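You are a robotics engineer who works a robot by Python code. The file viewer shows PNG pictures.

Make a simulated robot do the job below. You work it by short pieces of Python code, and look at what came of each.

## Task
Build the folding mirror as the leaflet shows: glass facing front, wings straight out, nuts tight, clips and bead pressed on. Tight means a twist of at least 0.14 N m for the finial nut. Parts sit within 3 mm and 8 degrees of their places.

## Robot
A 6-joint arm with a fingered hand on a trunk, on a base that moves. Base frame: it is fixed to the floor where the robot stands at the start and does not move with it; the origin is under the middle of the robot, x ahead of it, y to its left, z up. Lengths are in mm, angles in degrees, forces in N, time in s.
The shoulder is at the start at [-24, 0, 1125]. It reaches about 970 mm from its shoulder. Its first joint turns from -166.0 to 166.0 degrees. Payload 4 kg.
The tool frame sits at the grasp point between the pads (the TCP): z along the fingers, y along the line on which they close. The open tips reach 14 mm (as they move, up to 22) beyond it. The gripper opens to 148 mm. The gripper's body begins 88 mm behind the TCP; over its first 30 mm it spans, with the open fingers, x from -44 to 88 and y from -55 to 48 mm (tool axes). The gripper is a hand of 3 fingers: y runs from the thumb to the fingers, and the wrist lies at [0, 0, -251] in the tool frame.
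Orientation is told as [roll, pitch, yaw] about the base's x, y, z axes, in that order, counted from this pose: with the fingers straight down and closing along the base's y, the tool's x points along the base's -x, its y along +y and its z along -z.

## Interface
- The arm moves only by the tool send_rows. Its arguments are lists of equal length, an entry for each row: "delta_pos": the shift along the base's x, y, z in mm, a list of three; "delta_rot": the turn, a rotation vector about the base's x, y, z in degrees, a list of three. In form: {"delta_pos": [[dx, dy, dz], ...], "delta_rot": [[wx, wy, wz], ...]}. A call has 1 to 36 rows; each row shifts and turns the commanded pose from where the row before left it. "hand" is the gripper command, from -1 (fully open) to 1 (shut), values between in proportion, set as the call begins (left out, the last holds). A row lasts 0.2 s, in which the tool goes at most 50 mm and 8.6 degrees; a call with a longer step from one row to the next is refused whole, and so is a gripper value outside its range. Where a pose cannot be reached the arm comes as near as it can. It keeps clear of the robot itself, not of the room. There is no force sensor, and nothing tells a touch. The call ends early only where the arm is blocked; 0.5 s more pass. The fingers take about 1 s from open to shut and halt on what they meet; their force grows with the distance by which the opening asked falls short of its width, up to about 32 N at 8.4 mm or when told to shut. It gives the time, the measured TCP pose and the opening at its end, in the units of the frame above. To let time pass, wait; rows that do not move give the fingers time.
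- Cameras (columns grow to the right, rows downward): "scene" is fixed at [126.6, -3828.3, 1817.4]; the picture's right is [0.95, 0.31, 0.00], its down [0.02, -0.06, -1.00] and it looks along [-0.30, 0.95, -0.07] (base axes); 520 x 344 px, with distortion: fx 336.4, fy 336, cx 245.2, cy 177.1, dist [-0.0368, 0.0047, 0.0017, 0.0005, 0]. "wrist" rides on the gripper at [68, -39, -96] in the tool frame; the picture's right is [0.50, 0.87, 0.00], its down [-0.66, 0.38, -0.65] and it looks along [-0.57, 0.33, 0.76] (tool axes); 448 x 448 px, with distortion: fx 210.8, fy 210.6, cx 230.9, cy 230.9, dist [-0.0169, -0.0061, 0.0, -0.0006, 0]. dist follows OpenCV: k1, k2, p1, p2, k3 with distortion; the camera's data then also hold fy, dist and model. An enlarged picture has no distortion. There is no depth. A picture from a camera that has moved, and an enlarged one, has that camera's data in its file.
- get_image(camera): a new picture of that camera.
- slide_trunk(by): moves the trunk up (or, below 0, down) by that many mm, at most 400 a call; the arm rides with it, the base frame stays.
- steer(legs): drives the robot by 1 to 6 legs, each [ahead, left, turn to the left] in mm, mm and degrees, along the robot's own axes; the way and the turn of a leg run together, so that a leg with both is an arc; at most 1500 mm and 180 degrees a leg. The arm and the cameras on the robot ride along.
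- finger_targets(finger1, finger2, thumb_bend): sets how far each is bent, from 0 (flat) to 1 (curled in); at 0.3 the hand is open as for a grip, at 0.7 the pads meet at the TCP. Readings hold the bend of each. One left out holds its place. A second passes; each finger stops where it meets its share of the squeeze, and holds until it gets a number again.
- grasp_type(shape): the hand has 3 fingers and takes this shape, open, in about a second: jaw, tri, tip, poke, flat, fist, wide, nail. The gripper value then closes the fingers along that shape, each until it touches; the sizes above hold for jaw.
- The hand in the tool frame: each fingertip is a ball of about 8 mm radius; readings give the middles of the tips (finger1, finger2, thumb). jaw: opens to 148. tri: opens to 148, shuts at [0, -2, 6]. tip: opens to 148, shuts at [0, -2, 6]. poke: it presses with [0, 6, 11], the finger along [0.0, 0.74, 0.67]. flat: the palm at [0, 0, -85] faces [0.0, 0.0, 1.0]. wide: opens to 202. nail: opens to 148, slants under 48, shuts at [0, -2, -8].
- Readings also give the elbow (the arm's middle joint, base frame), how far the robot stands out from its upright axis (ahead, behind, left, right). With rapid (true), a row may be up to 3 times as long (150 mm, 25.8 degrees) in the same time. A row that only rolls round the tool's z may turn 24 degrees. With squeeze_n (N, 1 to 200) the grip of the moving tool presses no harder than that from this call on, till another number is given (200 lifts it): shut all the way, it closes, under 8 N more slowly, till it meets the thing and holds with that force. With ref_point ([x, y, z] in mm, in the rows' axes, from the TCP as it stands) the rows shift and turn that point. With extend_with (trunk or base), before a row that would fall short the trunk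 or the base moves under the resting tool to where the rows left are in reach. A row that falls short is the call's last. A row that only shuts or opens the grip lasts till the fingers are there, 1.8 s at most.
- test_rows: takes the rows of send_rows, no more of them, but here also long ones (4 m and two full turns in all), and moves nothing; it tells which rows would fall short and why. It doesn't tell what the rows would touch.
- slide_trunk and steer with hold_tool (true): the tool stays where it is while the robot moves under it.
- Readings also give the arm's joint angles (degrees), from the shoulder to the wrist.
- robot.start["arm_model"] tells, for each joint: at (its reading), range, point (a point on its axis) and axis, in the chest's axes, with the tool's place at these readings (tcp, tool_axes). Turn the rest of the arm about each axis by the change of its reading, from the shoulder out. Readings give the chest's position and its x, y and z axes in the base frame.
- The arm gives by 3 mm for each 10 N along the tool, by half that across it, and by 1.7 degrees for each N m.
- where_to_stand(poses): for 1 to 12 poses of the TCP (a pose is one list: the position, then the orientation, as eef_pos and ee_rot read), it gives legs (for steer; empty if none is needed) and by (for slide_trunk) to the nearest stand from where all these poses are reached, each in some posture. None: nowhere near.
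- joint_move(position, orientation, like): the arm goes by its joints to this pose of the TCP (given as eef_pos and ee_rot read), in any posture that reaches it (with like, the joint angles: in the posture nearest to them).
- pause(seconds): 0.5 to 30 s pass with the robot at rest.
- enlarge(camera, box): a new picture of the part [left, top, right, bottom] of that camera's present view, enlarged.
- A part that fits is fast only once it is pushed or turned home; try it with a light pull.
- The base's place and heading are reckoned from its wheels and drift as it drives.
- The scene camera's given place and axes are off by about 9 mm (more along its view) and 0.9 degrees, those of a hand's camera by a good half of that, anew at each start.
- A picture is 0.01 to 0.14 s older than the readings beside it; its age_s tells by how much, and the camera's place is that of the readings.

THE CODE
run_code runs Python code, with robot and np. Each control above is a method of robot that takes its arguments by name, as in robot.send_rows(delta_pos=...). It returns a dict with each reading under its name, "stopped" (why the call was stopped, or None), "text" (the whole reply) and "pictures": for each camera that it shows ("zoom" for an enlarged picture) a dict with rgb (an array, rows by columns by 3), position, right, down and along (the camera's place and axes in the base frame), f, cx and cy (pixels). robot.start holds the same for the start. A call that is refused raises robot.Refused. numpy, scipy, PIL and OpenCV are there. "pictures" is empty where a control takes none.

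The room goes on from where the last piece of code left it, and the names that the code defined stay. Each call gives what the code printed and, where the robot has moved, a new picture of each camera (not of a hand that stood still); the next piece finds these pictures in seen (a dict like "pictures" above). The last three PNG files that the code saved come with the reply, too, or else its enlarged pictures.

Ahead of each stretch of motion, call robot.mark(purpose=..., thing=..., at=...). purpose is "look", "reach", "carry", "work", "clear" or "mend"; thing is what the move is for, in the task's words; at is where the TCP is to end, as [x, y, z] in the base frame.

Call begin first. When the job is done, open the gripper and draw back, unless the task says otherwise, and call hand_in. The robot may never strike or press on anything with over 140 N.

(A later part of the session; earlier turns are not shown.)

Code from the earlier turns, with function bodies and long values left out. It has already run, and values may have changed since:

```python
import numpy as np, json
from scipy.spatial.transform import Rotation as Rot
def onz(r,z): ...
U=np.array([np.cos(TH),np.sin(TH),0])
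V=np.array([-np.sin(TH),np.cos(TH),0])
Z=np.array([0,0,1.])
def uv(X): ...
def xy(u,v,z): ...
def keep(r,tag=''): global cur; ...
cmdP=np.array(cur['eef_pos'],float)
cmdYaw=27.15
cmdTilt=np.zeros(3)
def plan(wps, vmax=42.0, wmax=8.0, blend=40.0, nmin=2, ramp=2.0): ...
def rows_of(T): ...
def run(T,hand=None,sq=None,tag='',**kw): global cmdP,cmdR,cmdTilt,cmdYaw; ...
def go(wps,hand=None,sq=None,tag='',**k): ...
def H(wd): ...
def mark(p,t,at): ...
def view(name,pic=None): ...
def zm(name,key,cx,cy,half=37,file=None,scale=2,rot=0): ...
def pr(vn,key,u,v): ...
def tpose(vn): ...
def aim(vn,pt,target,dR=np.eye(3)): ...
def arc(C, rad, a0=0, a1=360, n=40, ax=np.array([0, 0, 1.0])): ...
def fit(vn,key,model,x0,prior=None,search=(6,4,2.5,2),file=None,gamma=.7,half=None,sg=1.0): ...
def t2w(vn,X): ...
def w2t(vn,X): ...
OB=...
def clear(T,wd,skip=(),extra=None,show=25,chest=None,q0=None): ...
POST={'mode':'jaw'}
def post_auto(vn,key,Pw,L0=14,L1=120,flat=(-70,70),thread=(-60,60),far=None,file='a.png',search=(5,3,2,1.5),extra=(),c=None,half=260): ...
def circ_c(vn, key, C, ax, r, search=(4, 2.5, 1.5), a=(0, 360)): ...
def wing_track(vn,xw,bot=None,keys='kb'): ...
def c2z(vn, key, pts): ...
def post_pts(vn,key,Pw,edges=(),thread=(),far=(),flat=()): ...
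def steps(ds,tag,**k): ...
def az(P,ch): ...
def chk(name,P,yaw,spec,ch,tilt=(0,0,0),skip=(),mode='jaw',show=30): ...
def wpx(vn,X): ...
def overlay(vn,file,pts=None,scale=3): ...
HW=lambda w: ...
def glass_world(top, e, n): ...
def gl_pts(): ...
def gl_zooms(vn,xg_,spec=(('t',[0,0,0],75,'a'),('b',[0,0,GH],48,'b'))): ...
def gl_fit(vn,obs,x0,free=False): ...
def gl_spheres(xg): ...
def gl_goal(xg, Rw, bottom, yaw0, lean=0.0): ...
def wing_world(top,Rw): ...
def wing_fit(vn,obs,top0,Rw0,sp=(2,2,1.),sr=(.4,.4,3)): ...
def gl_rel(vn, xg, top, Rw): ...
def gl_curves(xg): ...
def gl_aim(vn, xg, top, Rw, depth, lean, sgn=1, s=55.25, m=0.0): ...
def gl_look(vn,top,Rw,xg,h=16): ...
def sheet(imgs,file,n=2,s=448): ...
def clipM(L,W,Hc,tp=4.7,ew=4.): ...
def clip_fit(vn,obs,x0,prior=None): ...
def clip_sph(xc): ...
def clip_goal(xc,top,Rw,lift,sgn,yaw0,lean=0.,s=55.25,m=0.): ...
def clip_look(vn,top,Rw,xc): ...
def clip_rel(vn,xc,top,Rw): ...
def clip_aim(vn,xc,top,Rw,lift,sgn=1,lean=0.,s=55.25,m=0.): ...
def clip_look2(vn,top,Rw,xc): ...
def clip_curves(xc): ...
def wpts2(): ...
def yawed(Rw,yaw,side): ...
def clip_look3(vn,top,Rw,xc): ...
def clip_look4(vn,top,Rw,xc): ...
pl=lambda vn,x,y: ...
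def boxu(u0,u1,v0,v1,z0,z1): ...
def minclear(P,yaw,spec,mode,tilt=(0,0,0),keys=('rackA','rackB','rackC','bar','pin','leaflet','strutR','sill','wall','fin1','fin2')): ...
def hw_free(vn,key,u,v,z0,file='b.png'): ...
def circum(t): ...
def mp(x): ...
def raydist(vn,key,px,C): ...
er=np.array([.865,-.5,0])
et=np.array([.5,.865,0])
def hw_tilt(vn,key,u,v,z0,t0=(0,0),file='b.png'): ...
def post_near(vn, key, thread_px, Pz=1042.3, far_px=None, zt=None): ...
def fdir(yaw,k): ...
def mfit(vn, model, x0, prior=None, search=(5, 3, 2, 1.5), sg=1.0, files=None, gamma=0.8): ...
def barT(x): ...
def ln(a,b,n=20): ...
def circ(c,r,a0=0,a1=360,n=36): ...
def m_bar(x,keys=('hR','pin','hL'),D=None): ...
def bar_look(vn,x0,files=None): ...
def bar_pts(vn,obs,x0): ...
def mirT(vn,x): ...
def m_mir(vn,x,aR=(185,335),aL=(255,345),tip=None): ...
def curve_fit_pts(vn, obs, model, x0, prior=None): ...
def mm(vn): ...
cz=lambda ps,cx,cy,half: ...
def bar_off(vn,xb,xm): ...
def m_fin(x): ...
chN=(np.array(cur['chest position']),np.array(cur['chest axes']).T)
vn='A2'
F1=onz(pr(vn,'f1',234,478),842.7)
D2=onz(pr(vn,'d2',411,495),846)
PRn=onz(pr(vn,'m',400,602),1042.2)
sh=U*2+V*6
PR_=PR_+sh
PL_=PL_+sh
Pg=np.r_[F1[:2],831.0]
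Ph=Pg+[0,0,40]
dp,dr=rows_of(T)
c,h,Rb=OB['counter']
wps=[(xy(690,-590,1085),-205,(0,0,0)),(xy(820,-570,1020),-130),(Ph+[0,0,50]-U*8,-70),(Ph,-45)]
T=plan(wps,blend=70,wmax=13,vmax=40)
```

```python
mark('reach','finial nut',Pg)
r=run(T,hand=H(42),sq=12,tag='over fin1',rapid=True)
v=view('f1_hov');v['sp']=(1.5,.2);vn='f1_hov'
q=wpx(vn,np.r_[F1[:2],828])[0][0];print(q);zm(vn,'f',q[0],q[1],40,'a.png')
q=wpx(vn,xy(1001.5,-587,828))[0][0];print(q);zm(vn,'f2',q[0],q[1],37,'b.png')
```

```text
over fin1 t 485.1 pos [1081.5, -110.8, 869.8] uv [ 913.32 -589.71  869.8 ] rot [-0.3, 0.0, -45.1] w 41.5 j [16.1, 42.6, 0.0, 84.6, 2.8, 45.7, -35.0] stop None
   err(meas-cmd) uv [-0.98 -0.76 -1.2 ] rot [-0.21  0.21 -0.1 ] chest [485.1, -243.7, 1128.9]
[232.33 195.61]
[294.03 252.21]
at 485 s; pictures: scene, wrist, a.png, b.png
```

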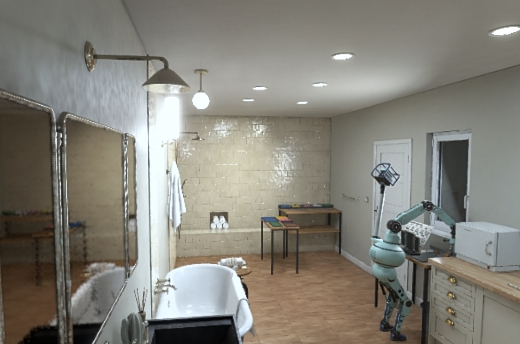

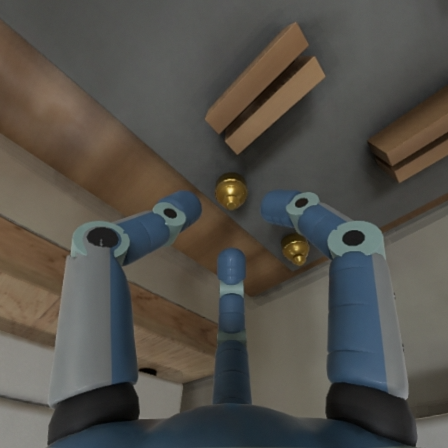

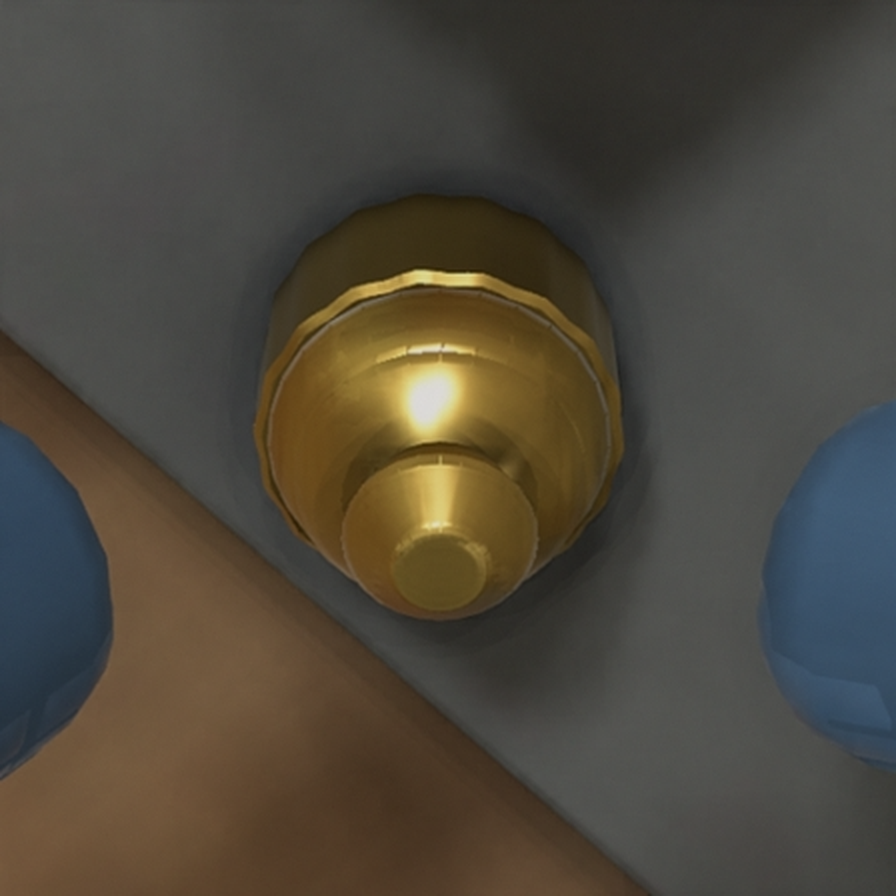

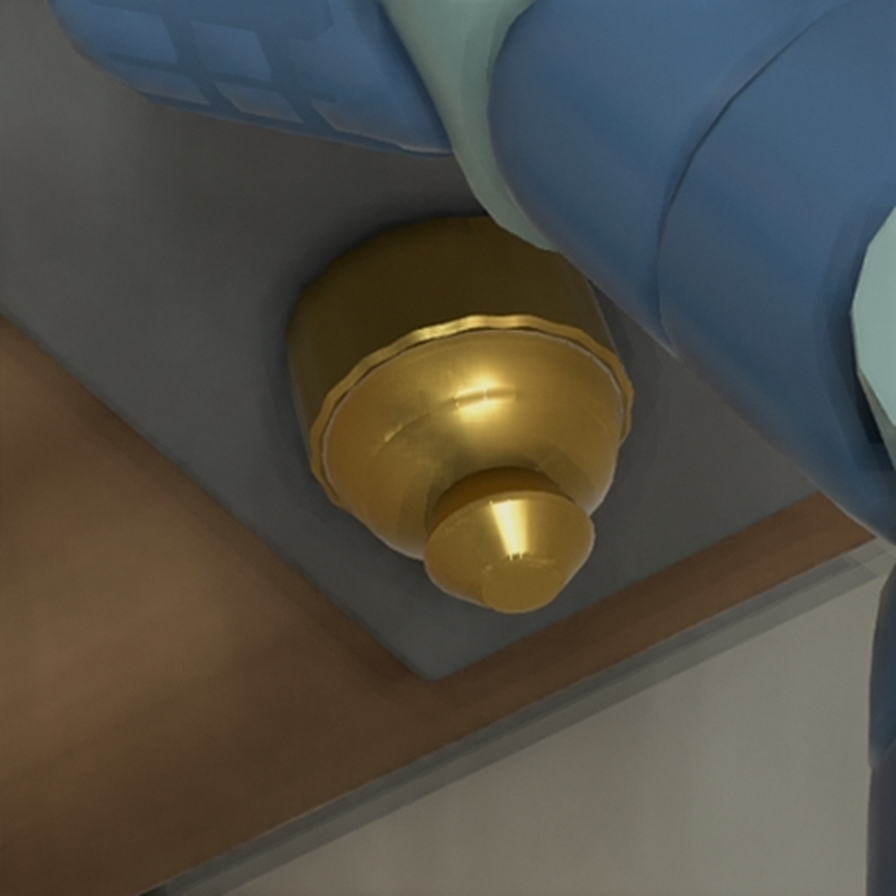

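```python
FD=dict(R=12.9,h=12.4,ht=28.7,rk=6.46,hk=25.,rt=2.7)
def fin_curves(C,ax,D=None,bot=(-60,60),ring=(-125,125),knob=(70,290),top=(0,360)):
    D=D or FD
    return [arc(C-.2*ax,D['R']-.1,*bot,30,ax),arc(C-D['h']*ax,D['R']-.1,*ring,60,ax),arc(C-D['hk']*ax,D['rk'],*knob,36,ax),arc(C-D['ht']*ax,D['rt'],*top,24,ax)]
axd=tpose(vn)[0].T@(-Z)
obs=[('bot','f',[(272,300),(310,243),(365,207),(435,195),(500,203),(560,240),(605,295)],1),('ring','f',[(253,430),(268,372),(305,322),(360,284),(428,268),(490,276),(545,298),(590,342),(623,420),(612,490),(585,535),(265,485),(297,535)],1),
     ('top','f',[(392,570),(405,598),(440,611),(475,598),(487,570),(440,533)],.6),('knob','f',[(342,540),(355,485),(395,459),(440,453),(490,462),(528,495),(539,535),(520,580),(480,611),(440,620),(395,610),(358,580)],.6)]
C0=w2t(vn,np.r_[F1[:2],814])
xf=curve_fit_pts(vn,obs,m_fin,np.r_[C0,12.9,12.4,28.7,6.46,25],prior=lambda x:[(t2w(vn,x[:3])[2]-814)*3,(x[3]-12.9)*5])
F1=t2w(vn,xf[:3]);print(uv(F1))
obs2=[('bot','f2',[(290,325),(320,272),(380,233),(440,218),(485,217)],1),('ring','f2',[(309,440),(330,395),(380,352),(440,323),(500,314),(560,325),(610,358),(633,400)],1),('knob','f2',[(425,560),(445,520),(490,494),(540,490),(580,508),(594,540)],.6),('top','f2',[(483,590),(500,610),(530,611),(558,595),(566,572)],.6)]
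xf2=curve_fit_pts(vn,obs2,lambda x:m_fin(np.r_[x,xf[3:]]),w2t(vn,xy(1001.5,-587,814)),prior=lambda x:[(t2w(vn,x[:3])[2]-814)*3]);F2=t2w(vn,xf2);print(uv(F2))
```

```text
fit [ 0.44  0.52 56.49 12.94 11.8  28.75  6.53 24.17] res [-0.2 -0.3 -0.5  0.8 -0.1  1.2 -1.1 -0.5  0.5  0.8 -0.6 -1.   0.1 -0.3  1.5  0.4 -0.1 -1.4  0.5  0.3 -2.  -0.7 -0.3 -0.8 -1.8 -2.3  0.4 -1.2 -0.2  0.8  0.
 -0.2 -0.1  0.6 -0.  -0.5 -0.2  0.4  0.1  0.2]
[ 913.7  -589.6   814.05]
fit [-22.99  87.12  56.2 ] res [ 1.4 -0.8 -1.1 -0.6 -0.5 -0.3  0.8  1.4 -0.2 -0.4  1.1  2.6  0.3  0.7  0.9  0.2  0.3  0.8 -0.1 -1.4  0.5  0.4 -0.4 -3.3 -0.1]
[1003.32 -585.26  813.96]
at 485 s; pictures: none, as the robot has not moved
```

```python
FD=dict(R=12.94,h=11.8,ht=28.75,rk=6.53,hk=24.2,rt=2.8)
Pg,yg,tg=aim(vn,np.array([0,0,14.8]),F1);print(uv(Pg))
mark('reach','finial nut',Pg)
go([(Pg+[0,0,12],None),(Pg,None)],tag='at fin1',vmax=15,blend=8)
def fin_fit(vn,C0,tilt=(0,0),file='a.png',w=1/3,search=(6,4,2.5,2),**k):
    axf=lambda x:Rot.from_rotvec(np.radians([x[3],x[4],0])).apply([0,0,1.])
    x,rms=fit(vn,'f',lambda x:fin_curves(x[:3],axf(x),**k),np.r_[C0,tilt],prior=lambda x:[(x[3]-tilt[0])*w,(x[4]-tilt[1])*w],file=file,search=search)
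    print('fin',x,'rms',round(rms,2),'world',uv(t2w(vn,x[:3])));return x
v=view('f1_down');v['sp']=(1.5,.2);vn='f1_down';zm(vn,'f',231,229,42,None)
xx=fin_fit(vn,[0,0,14.8],search=(12,8,4,2.5,2));print(cur['fingertips'])
```

```text
[ 914.49 -588.44  829.31]
at fin1 t 486.4 pos [1082.6, -109.4, 827.8] uv [ 914.94 -588.97  827.8 ] rot [-0.2, -0.1, -45.2] w 41.5 j [15.9, 47.0, 0.0, 84.3, 3.0, 41.6, -34.9] stop None
   err(meas-cmd) uv [ 0.44 -0.52 -1.51] rot [-0.21  0.07 -0.2 ] chest [484.5, -243.1, 1129.8]
fin [-0.24  0.6  12.72 -0.22  0.12] rms 0.61 world [ 915.3  -589.75  815.91]
[[25.1, 14.5, 6.4], [-24.5, 14.9, 6.6], [-0.5, -28.6, 6.6]]
at 486 s; pictures: scene, wrist, a.png
```

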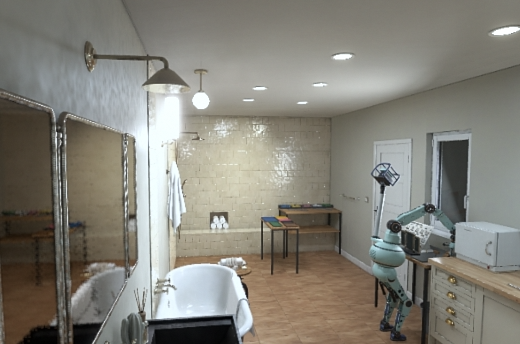

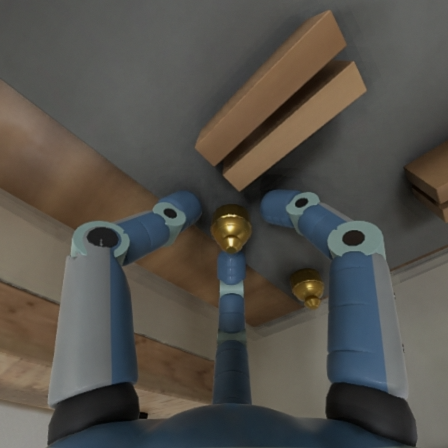

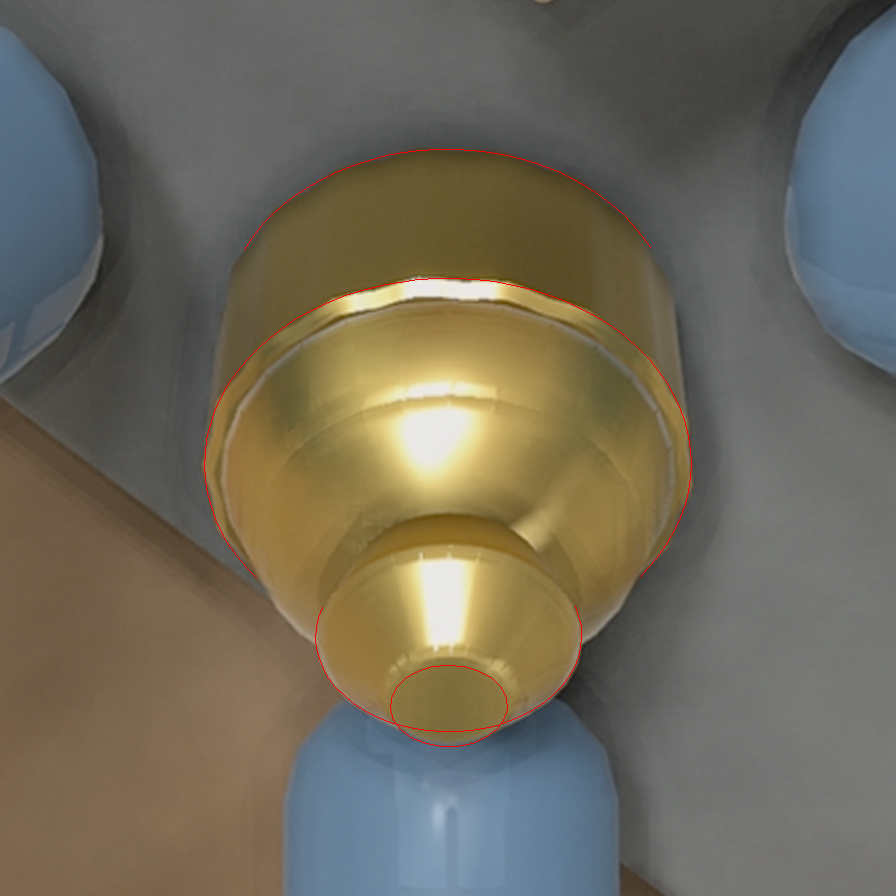

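```python
steps([[0,0,.8]]*5,'grip fin1',hand=1,sq=12)
v=view('f1_grip');v['sp']=(1.5,.2);vn='f1_grip';zm(vn,'f',231,229,42,None)
FD['R']=13.03;FD['rk']=6.58
xx=fin_fit(vn,[0,0,14],search=(12,8,4,2.5,2),bot=(-35,35),ring=(-50,50));print(cur['fingertips'])
```

```text
grip fin1 t 488.2 pos [1081.8, -110.8, 828.5] uv [ 913.59 -589.85  828.5 ] rot [-0.2, -0.1, -45.2] w 22.0 j [15.9, 46.9, 0.0, 84.3, 3.0, 41.6, -34.9] stop None
   err(meas-cmd) uv [-0.91 -1.41 -1.61] rot [-0.21  0.07 -0.2 ] chest [484.5, -243.0, 1129.8]
fin [-0.09  0.37 13.7  -0.36  0.44] rms 0.62 world [ 913.6  -589.38  815.87]
[[14.6, 8.7, 5.8], [-15.1, 8.9, 5.7], [0.3, -18.9, 5.2]]
at 488 s; pictures: scene, wrist, a.png
```

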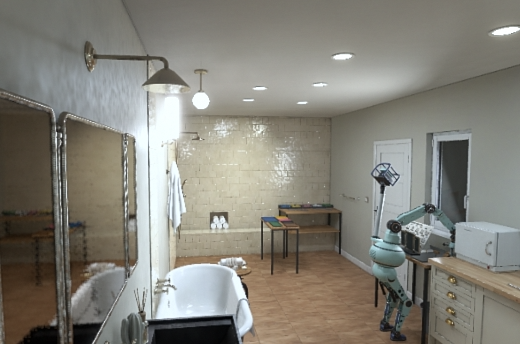

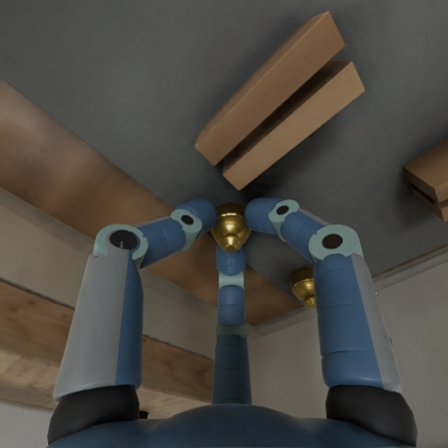

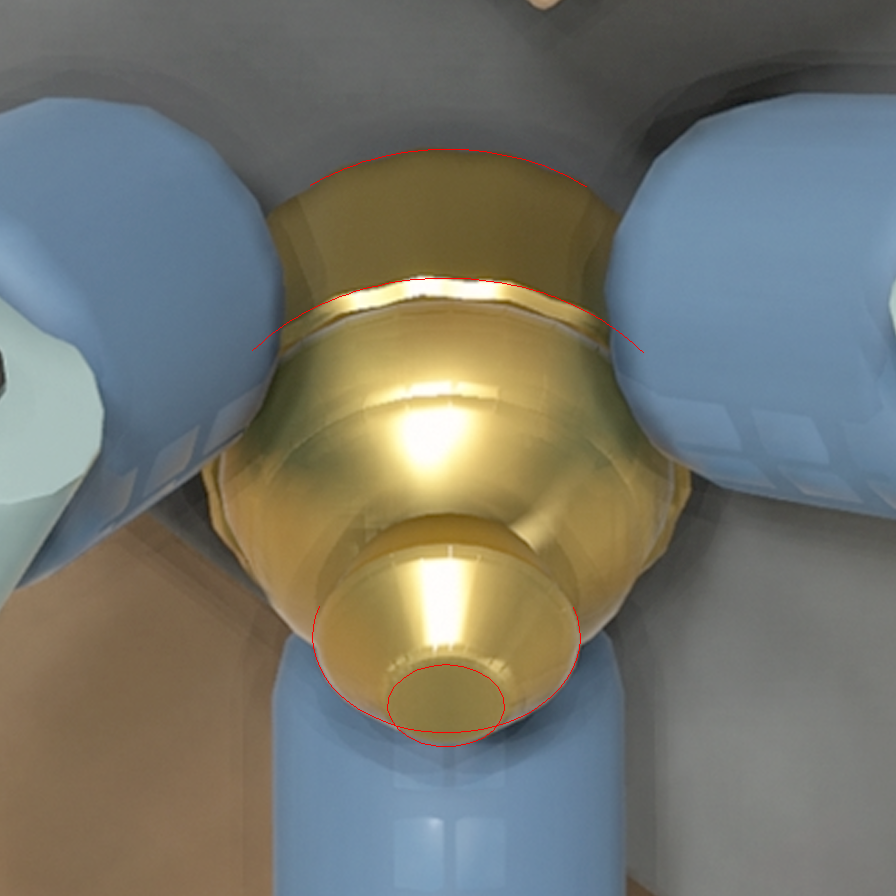

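```python
Ph=np.r_[PRn[:2],1077.5]
mark('carry','finial nut',Ph)
steps([[0,0,3],[0,0,11],[0,0,22]-U*1,[0,0,30]-U*3],'lift fin1')
v=view('f1_lift');v['sp']=(1.5,.2);vn='f1_lift';zm(vn,'f',231,229,42,None)
xx=fin_fit(vn,xx[:3],search=(8,4,2.5,2),bot=(-35,35),ring=(-40,40));print(cur['fingertips'])
wps=[(xy(880,-570,960),-15),(xy(740,-480,1105),45),(Ph+[0,0,25]+U*15-V*10,95),(Ph,105)]
T=plan(wps,blend=60,wmax=11,vmax=40);clear(T,22,chest=chN,q0=cur['joint angles'],show=45,skip=('fin1',))
dp,dr=rows_of(T);print(robot.test_rows(delta_pos=dp.tolist(),delta_rot=dr.tolist())['text'])
```

```text
lift fin1 t 489.4 pos [1078.4, -110.3, 858.8] uv [ 910.79 -587.86  858.8 ] rot [-0.1, -0.1, -45.2] w 21.1 j [16.0, 43.3, 0.0, 85.7, 2.9, 43.8, -34.9] stop None
   err(meas-cmd) uv [-0.71  0.58 -1.31] rot [-0.14  0.   -0.2 ] chest [484.3, -243.1, 1129.8]
fin [ 0.23  0.35 13.69 -1.19  0.39] rms 0.64 world [ 911.04 -587.99  845.4 ]
[[16.2, 9.3, 5.8], [-15.1, 8.9, 5.7], [0.7, -17.8, 6.4]]
clearance {'rackB': (21.4, 0.0, 'finger'), 'postR': (22.2, 16.0, 'finger'), 'bar': (32.6, 16.0, 'finger'), 'glass': (42.9, 16.0, 'finger'), 'wR': (44.4, 16.0, 'finger')} rows 16 | q min [ -10.  -20.    0.   86.   -2.   44. -157.] max [ 16.  43.   0. 138.   3.  59. -35.]
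every row is in reach
fingertips at the last pose, as now bent (base frame): [[716.0, -93.0, 1071.0], [708.0, -63.0, 1071.0], [738.0, -71.0, 1071.0]]
at 489 s; pictures: scene, wrist, a.png
```

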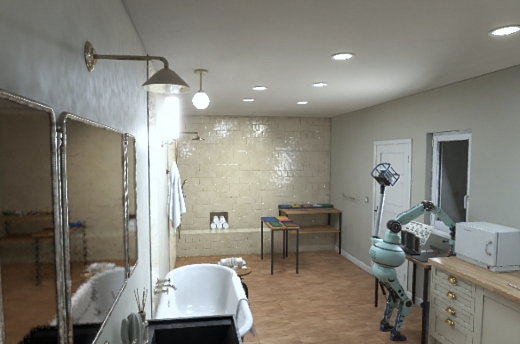

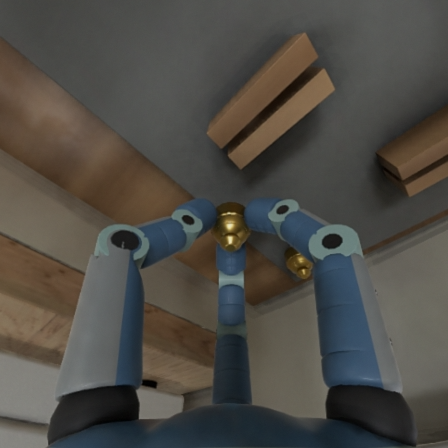

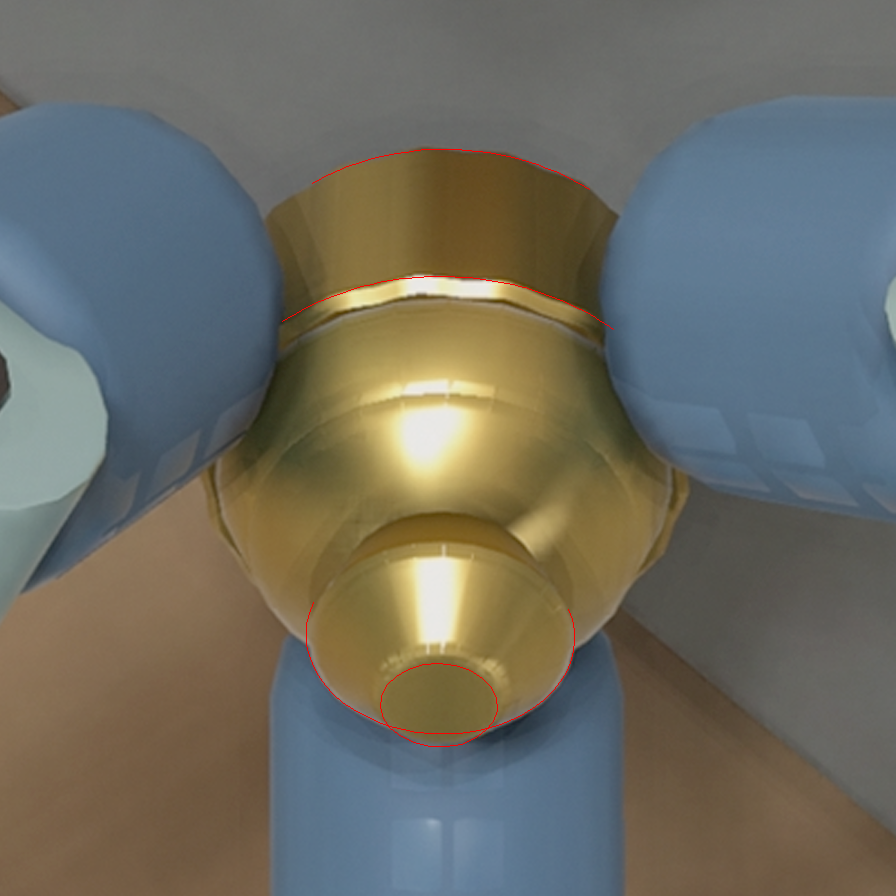

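```python
r=run(T,tag='fin1 post',rapid=True)
v=view('f1_post');v['sp']=(1.5,.2);vn='f1_post';zm(vn,'f',231,229,42,None);zm(vn,'p',231,195,37,'b.png')
xx=fin_fit(vn,xx[:3],search=(8,4,2.5,2),bot=(-35,35),ring=(-40,40));print(cur['fingertips'],cur["joints allow a turn about the tool's z of"])
```

```text
fin1 post t 493.0 pos [719.7, -75.4, 1076.5] uv [ 607.03 -393.92 1076.5 ] rot [0.0, 0.1, 104.9] w 21.2 j [-10.0, -19.7, 0.0, 138.3, -1.8, 54.0, -156.1] stop None
   err(meas-cmd) uv [-1.01  0.43 -1.  ] rot [-0.1  -0.03 -0.1 ] chest [484.4, -243.0, 1129.8]
fin [ 0.28  0.14 13.75 -0.84 -0.03] rms 0.63 world [ 606.91 -394.1  1062.97]
[[16.5, 8.9, 5.8], [-14.4, 8.4, 6.2], [0.2, -19.0, 6.7]] [330.0, -10.0]
at 493 s; pictures: scene, wrist, b.png, a.png
```

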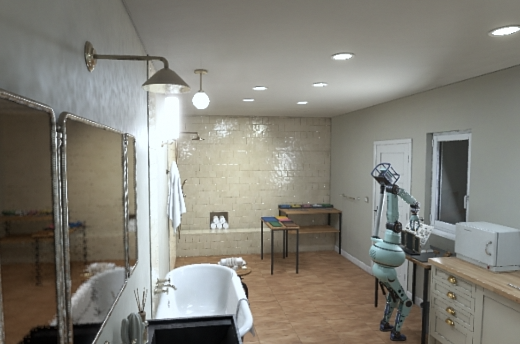

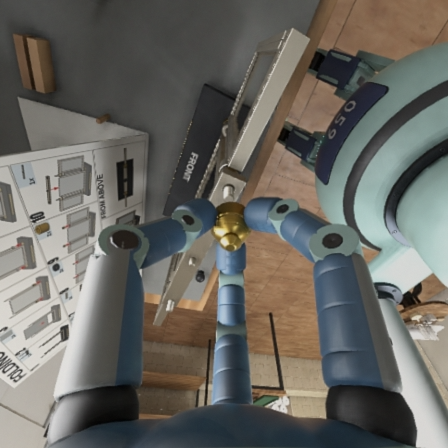

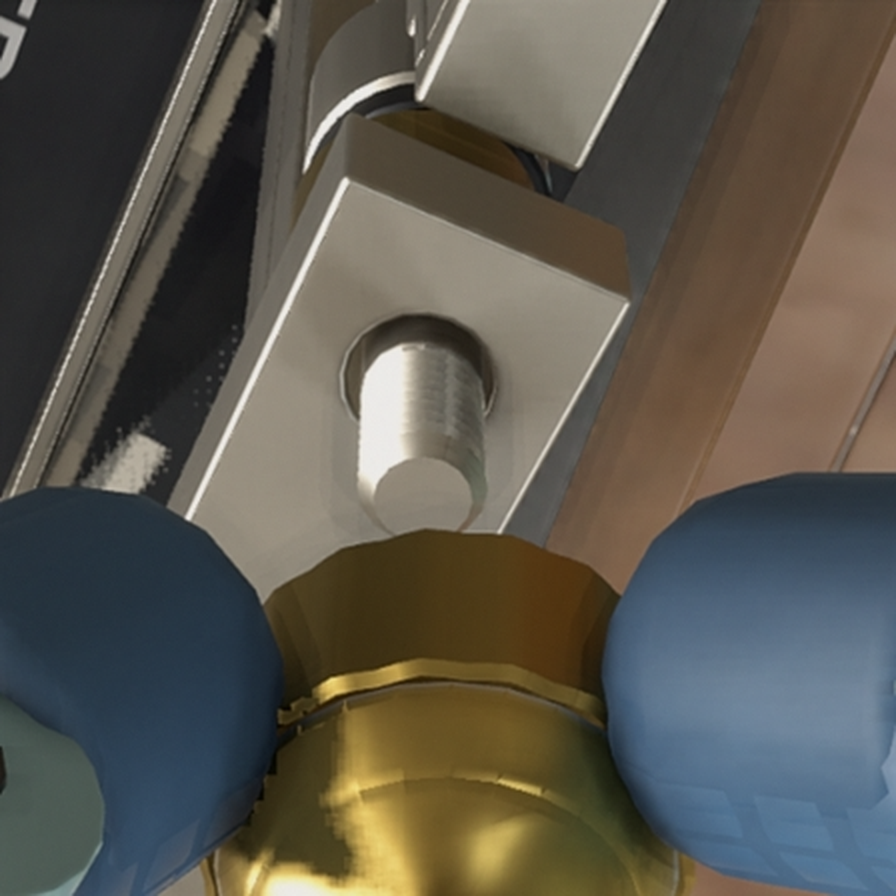

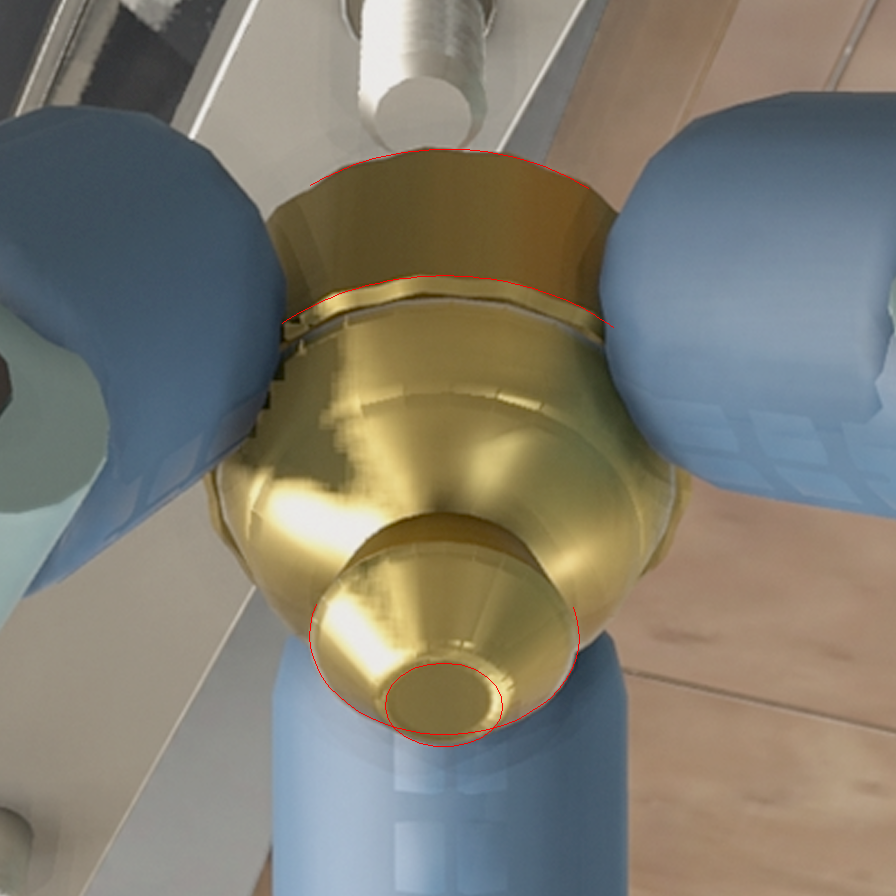

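```python
C0=w2t(vn,onz(pr(vn,'p',423,500),1042.2));print(C0)
C=post_auto(vn,'p',t2w(vn,C0),L0=2.5,L1=11,flat=(-100,100),thread=None,file='a.png',search=(3,2,1.5))
c1=onz(pr(vn,'p',346,177),1030.3);c2=onz(pr(vn,'p',631,299),1030.3);print(np.linalg.norm(c1-c2),uv(c1),uv(c2))
PRw=t2w(vn,C);cR=[c1-PRw,c2-PRw];print(cR)
zm(vn,'L',171,303,37,'b.png')
print('offset post-nut',(C-xx[:3])@er,(C-xx[:3])@et,(C-xx[:3])[2])
```

```text
[ 1.13 -1.91 34.52]
post [ 1.29 -2.14 34.52] uv [ 608.91 -395.62 1042.2 ] r 3.92 rms 0.45
19.559594737051114 [ 617.8  -408.81 1030.3 ] [ 598.39 -406.35 1030.3 ]
[array([ 13.91,  -7.72, -11.9 ]), array([ -4.5 , -14.34, -11.9 ])]
offset post-nut 2.011554694773484 -1.4746990528543154 20.77132272822014
at 493 s; pictures: a.png, b.png
```

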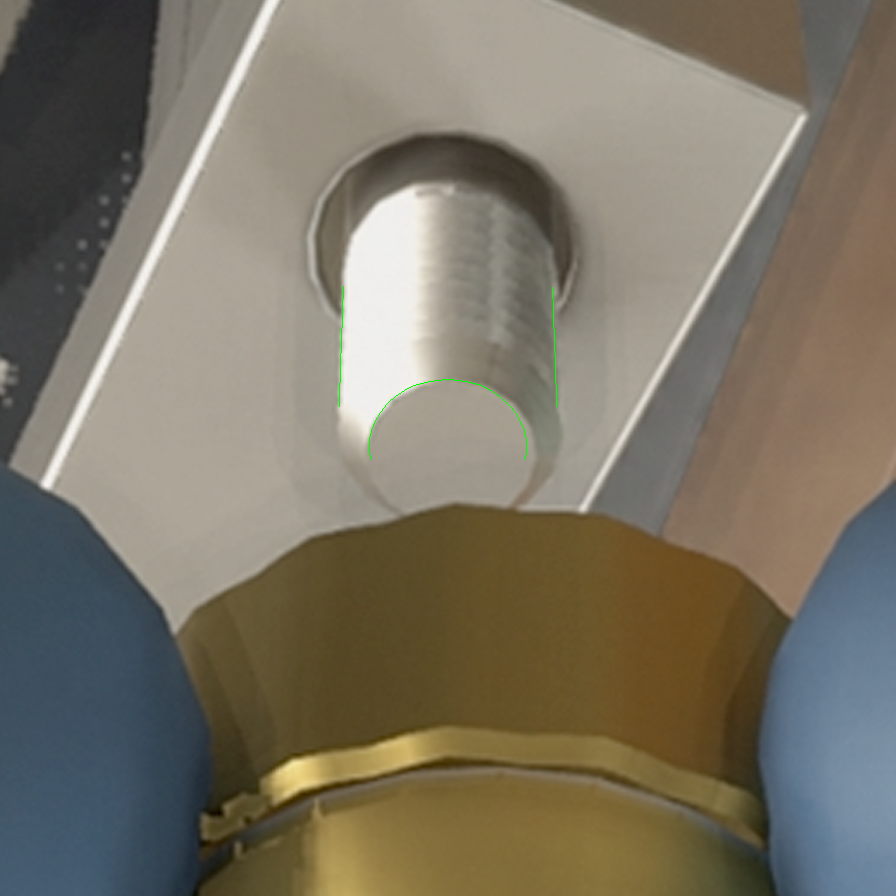

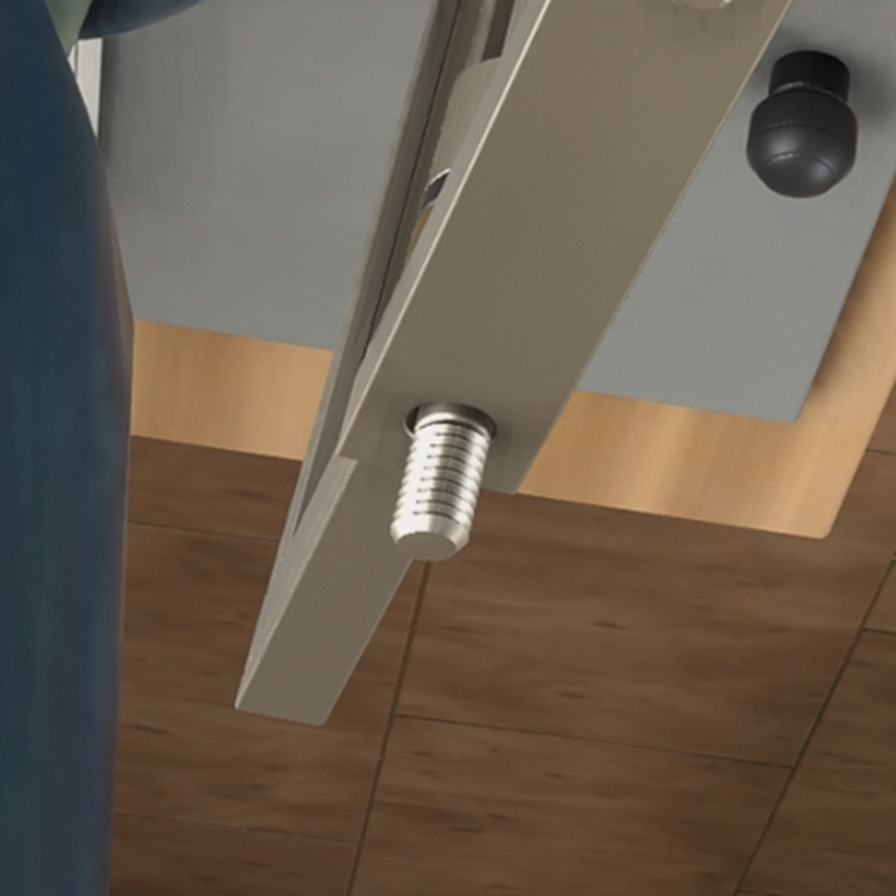

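```python
PLw=onz(pr(vn,'L',428,545),1042.2);print(uv(PLw),np.linalg.norm(PLw-PRw))
C=np.array([1.2,-2.02,34.52]);PRw=t2w(vn,C);cR=[c1-PRw,c2-PRw]
nb=xx[:3].copy()
Pn,_,_=aim(vn,nb,PRw+[0,0,2.5]);print(uv(Pn))
go([(Pn+[0,0,6],None),(Pn,None)],tag='fin1 near',vmax=7,blend=4)
v=view('f1_near');v['sp']=(1.5,.2);vn='f1_near';zm(vn,'f',231,229,42,None);zm(vn,'p',231,205,37,'b.png')
xx=fin_fit(vn,xx[:3],search=(4,2.5,2),bot=(-35,35),ring=(-40,40),file=None)
```

```text
[ 631.33 -219.19 1042.2 ] 177.84896695236282
[ 609.94 -395.76 1059.23]
fin1 near t 494.4 pos [722.5, -76.6, 1057.8] uv [ 608.98 -396.26 1057.8 ] rot [0.2, 0.1, 104.8] w 21.2 j [-9.2, -17.6, 0.0, 139.8, -1.7, 50.4, -156.7] stop None
   err(meas-cmd) uv [-0.96 -0.5  -1.43] rot [-0.15  0.17 -0.2 ] chest [484.5, -243.0, 1129.8]
fin [ 0.33  0.11 13.74 -0.7   0.08] rms 0.65 world [ 608.62 -396.4  1044.67]
at 494 s; pictures: scene, wrist, b.png
```

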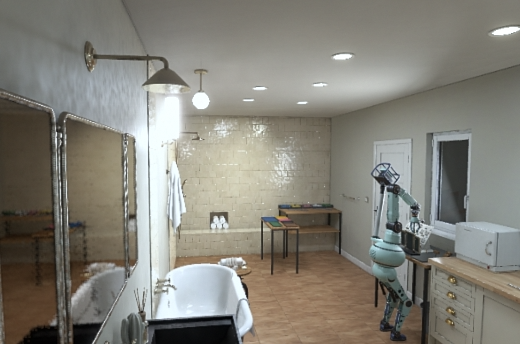

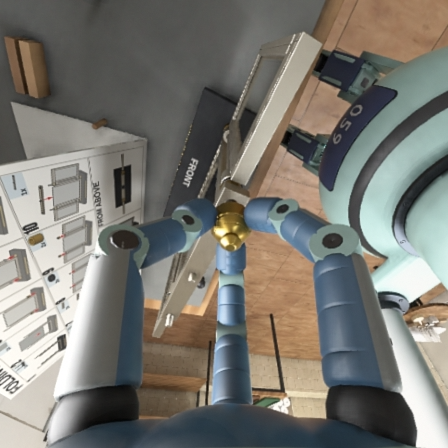

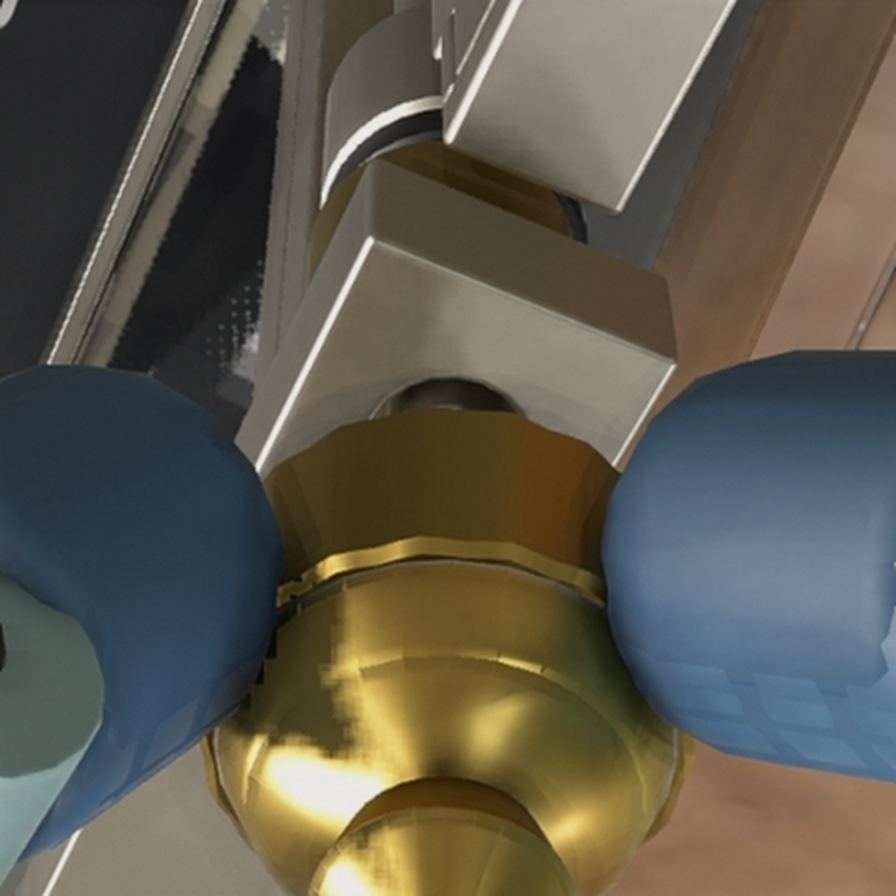

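```python
zm(vn,'L',169,318,37,'a.png')
for dz in (0,1.2):
    a1=onz(pr('f1_post','p',346,177),1030.3+dz);a2=onz(pr('f1_post','p',631,299),1030.3+dz);pp=onz(pr('f1_post','p',423,499),1042.2+dz)
    b1=onz(pr(vn,'p',371,236),1030.3+dz);b2=onz(pr(vn,'p',678,362),1030.3+dz)
    pn=w2t(vn,pp+(b1+b2-a1-a2)/2);print(dz,np.linalg.norm(a1-a2),np.linalg.norm(b1-b2),(b1+b2-a1-a2)/2,'post-nut',(pn-xx[:3])@er,(pn-xx[:3])@et,(pn-xx[:3])[2])
```

```text
0 19.559594737051114 19.493137482208297 [-0.32 -0.83  0.  ] post-nut -0.48036979534121044 0.41267987147720553 2.466187618513583
1.2 19.398463600979063 19.309219441905483 [-0.23 -0.89  0.  ] post-nut 0.37365602315135005 0.401160972053678 1.266597226874726
at 494 s; pictures: a.png
```

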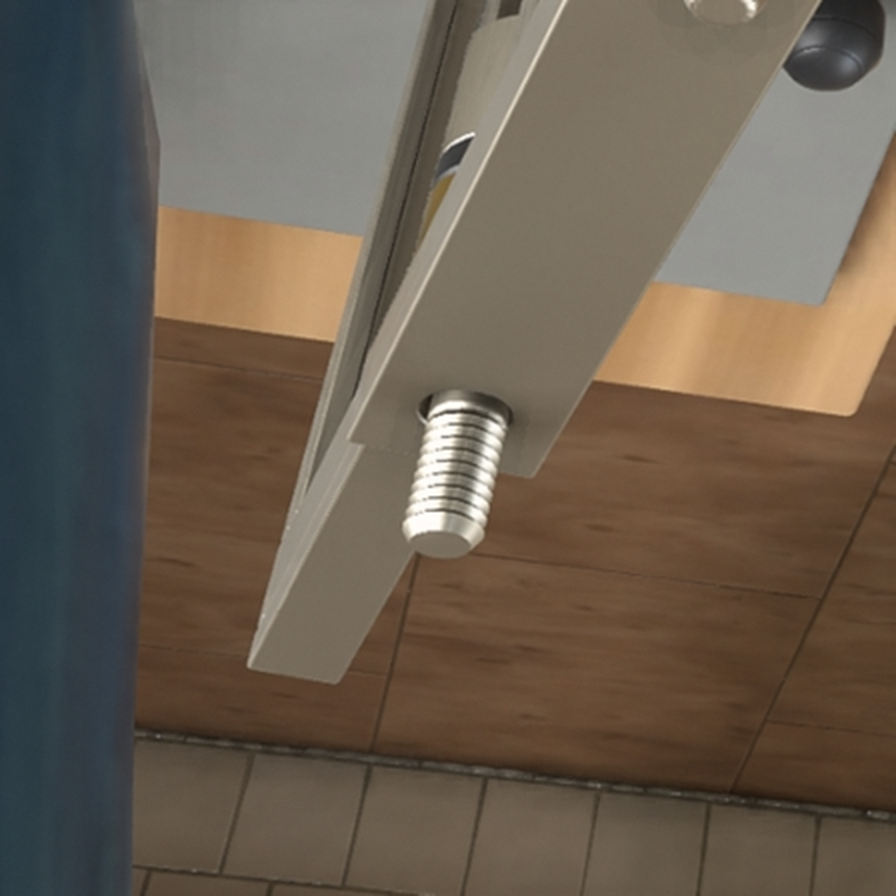

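```python
dw=tpose(vn)[0]@(et*.3)
steps([dw+[0,0,-2],dw+[0,0,-4],dw+[0,0,-5.5]],'fin1 on')
v=view('f1_on');v['sp']=(1.5,.2);vn='f1_on';zm(vn,'f',231,229,42,None);zm(vn,'p',231,205,37,'b.png')
xx=fin_fit(vn,xx[:3],search=(6,4,2.5,2),bot=(-35,35),ring=(-40,40));print(cur['fingertips'])
```

```text
fin1 on t 495.2 pos [722.3, -76.4, 1053.2] uv [ 608.89 -395.99 1053.2 ] rot [0.2, 0.1, 104.8] w 20.8 j [-9.2, -17.1, 0.0, 140.3, -1.7, 49.4, -156.6] stop None
   err(meas-cmd) uv [-0.77 -0.14 -0.53] rot [-0.15  0.17 -0.2 ] chest [484.5, -243.0, 1129.8]
fin [ 0.41  0.24 13.81  0.31  1.47] rms 0.7 world [ 608.31 -396.28 1039.85]
[[16.5, 8.9, 5.8], [-14.6, 7.6, 6.1], [0.1, -17.9, 4.5]]
at 495 s; pictures: scene, wrist, b.png, a.png
```

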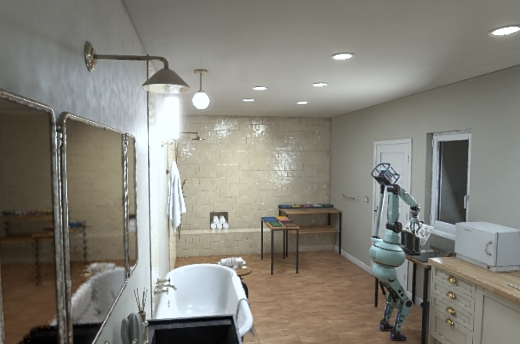

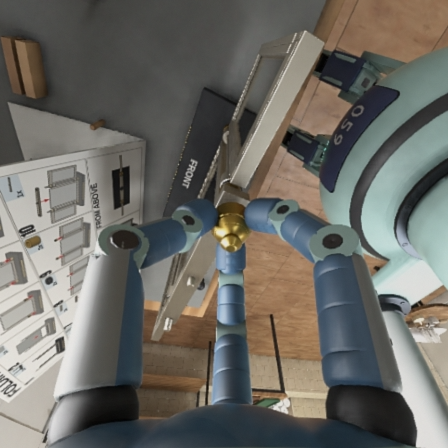

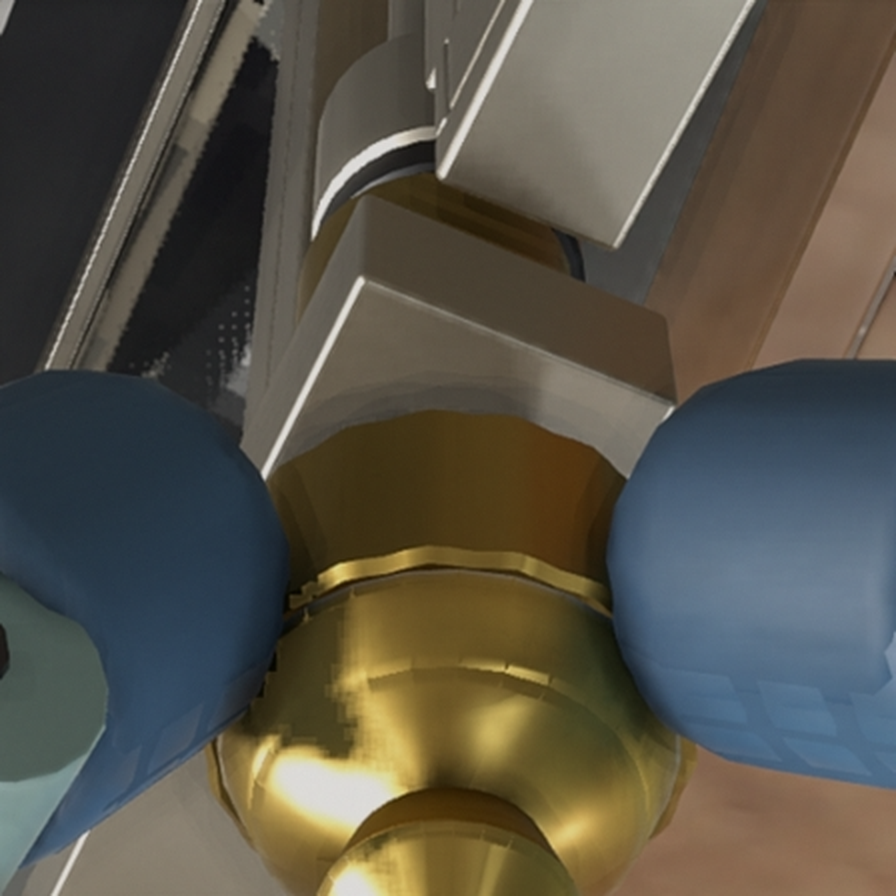

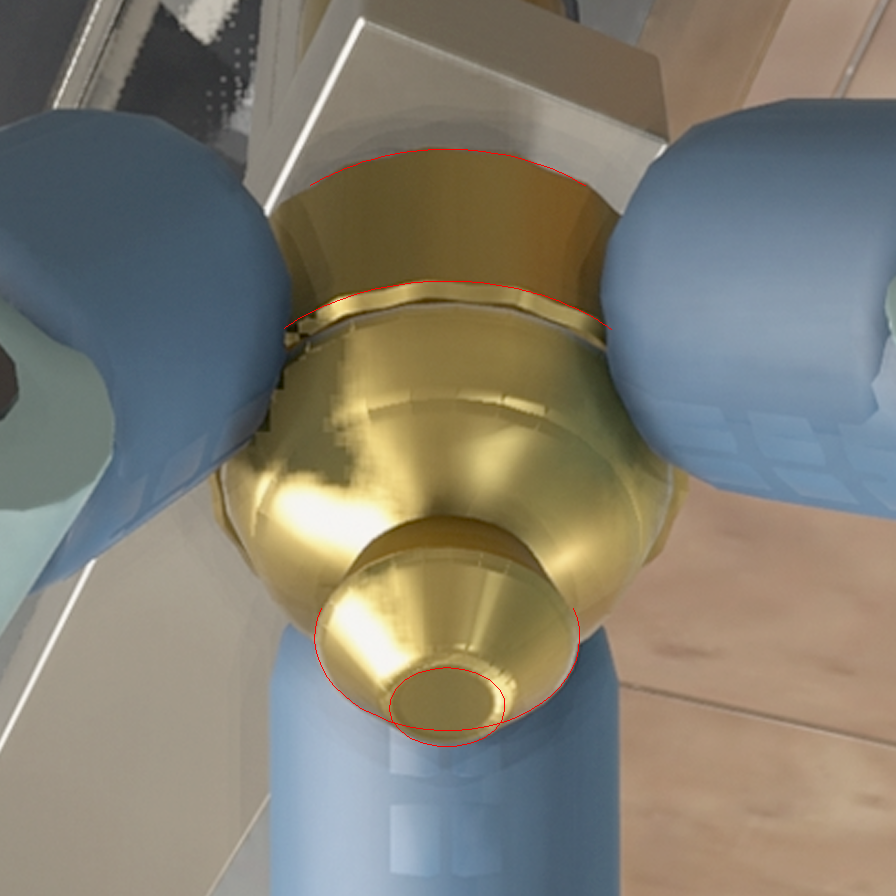

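```python
def turn(dyaw,dz,rate=24,tag='turn',hand=None,sq=None,pre=0,dz0=0,dxy=(0,0)):
    # roll about the vertical through the TCP, with a soft start and stop
    n=2
    while True:
        t=np.arange(n)+.5;v=np.minimum(1,np.minimum(t,n-t)/1.0+.1)
        if v.sum()*rate>=abs(dyaw): break
        n+=1
    s=np.r_[0,np.cumsum(v)/v.sum()];S0=np.r_[cmdP,cmdYaw,cmdTilt]
    T=[S0]+[S0+np.r_[0,0,dz0*(i+1)/pre,0,0,0,0] for i in range(pre)]
    T+=[S0+np.r_[dxy[0]*x,dxy[1]*x,dz0*(1 if pre else min(1,x*6))+dz*x,dyaw*x,0,0,0] for x in s[1:]]
    return run(np.array(T),hand=hand,sq=sq,tag=tag,rapid=True)
mark('work','finial nut',cmdP+[0,0,-2])
r=turn(-320,-1.1,rate=16,tag='f1 turn1',dz0=-1.0)
v=view('f1_t1');v['sp']=(1.5,.2);vn='f1_t1';zm(vn,'f',231,229,42,None);zm(vn,'p',231,205,37,'b.png')
xx=fin_fit(vn,xx[:3],search=(8,6,4,2.5,2),bot=(-35,35),ring=(-40,40));print(cur['fingertips'],cur["joints allow a turn about the tool's z of"])
```

```text
f1 turn1 t 500.0 pos [722.2, -76.2, 1049.1] uv [ 608.89 -395.77 1049.1 ] rot [0.0, -0.4, 144.8] w 21.6 j [-8.7, -16.7, 0.0, 140.7, -1.0, 48.7, 162.3] stop None
   err(meas-cmd) uv [-0.77  0.08 -2.53] rot [ 0.23  0.33 -0.2 ] chest [484.5, -243.0, 1129.8]
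fin [ 0.37  0.35 14.    0.65  0.77] rms 0.75 world [ 608.84 -396.02 1035.47]
[[16.5, 8.9, 5.8], [-14.5, 9.9, 5.1], [0.1, -17.9, 4.5]] [10.0, -330.0]
at 500 s; pictures: scene, wrist, b.png, a.png
```

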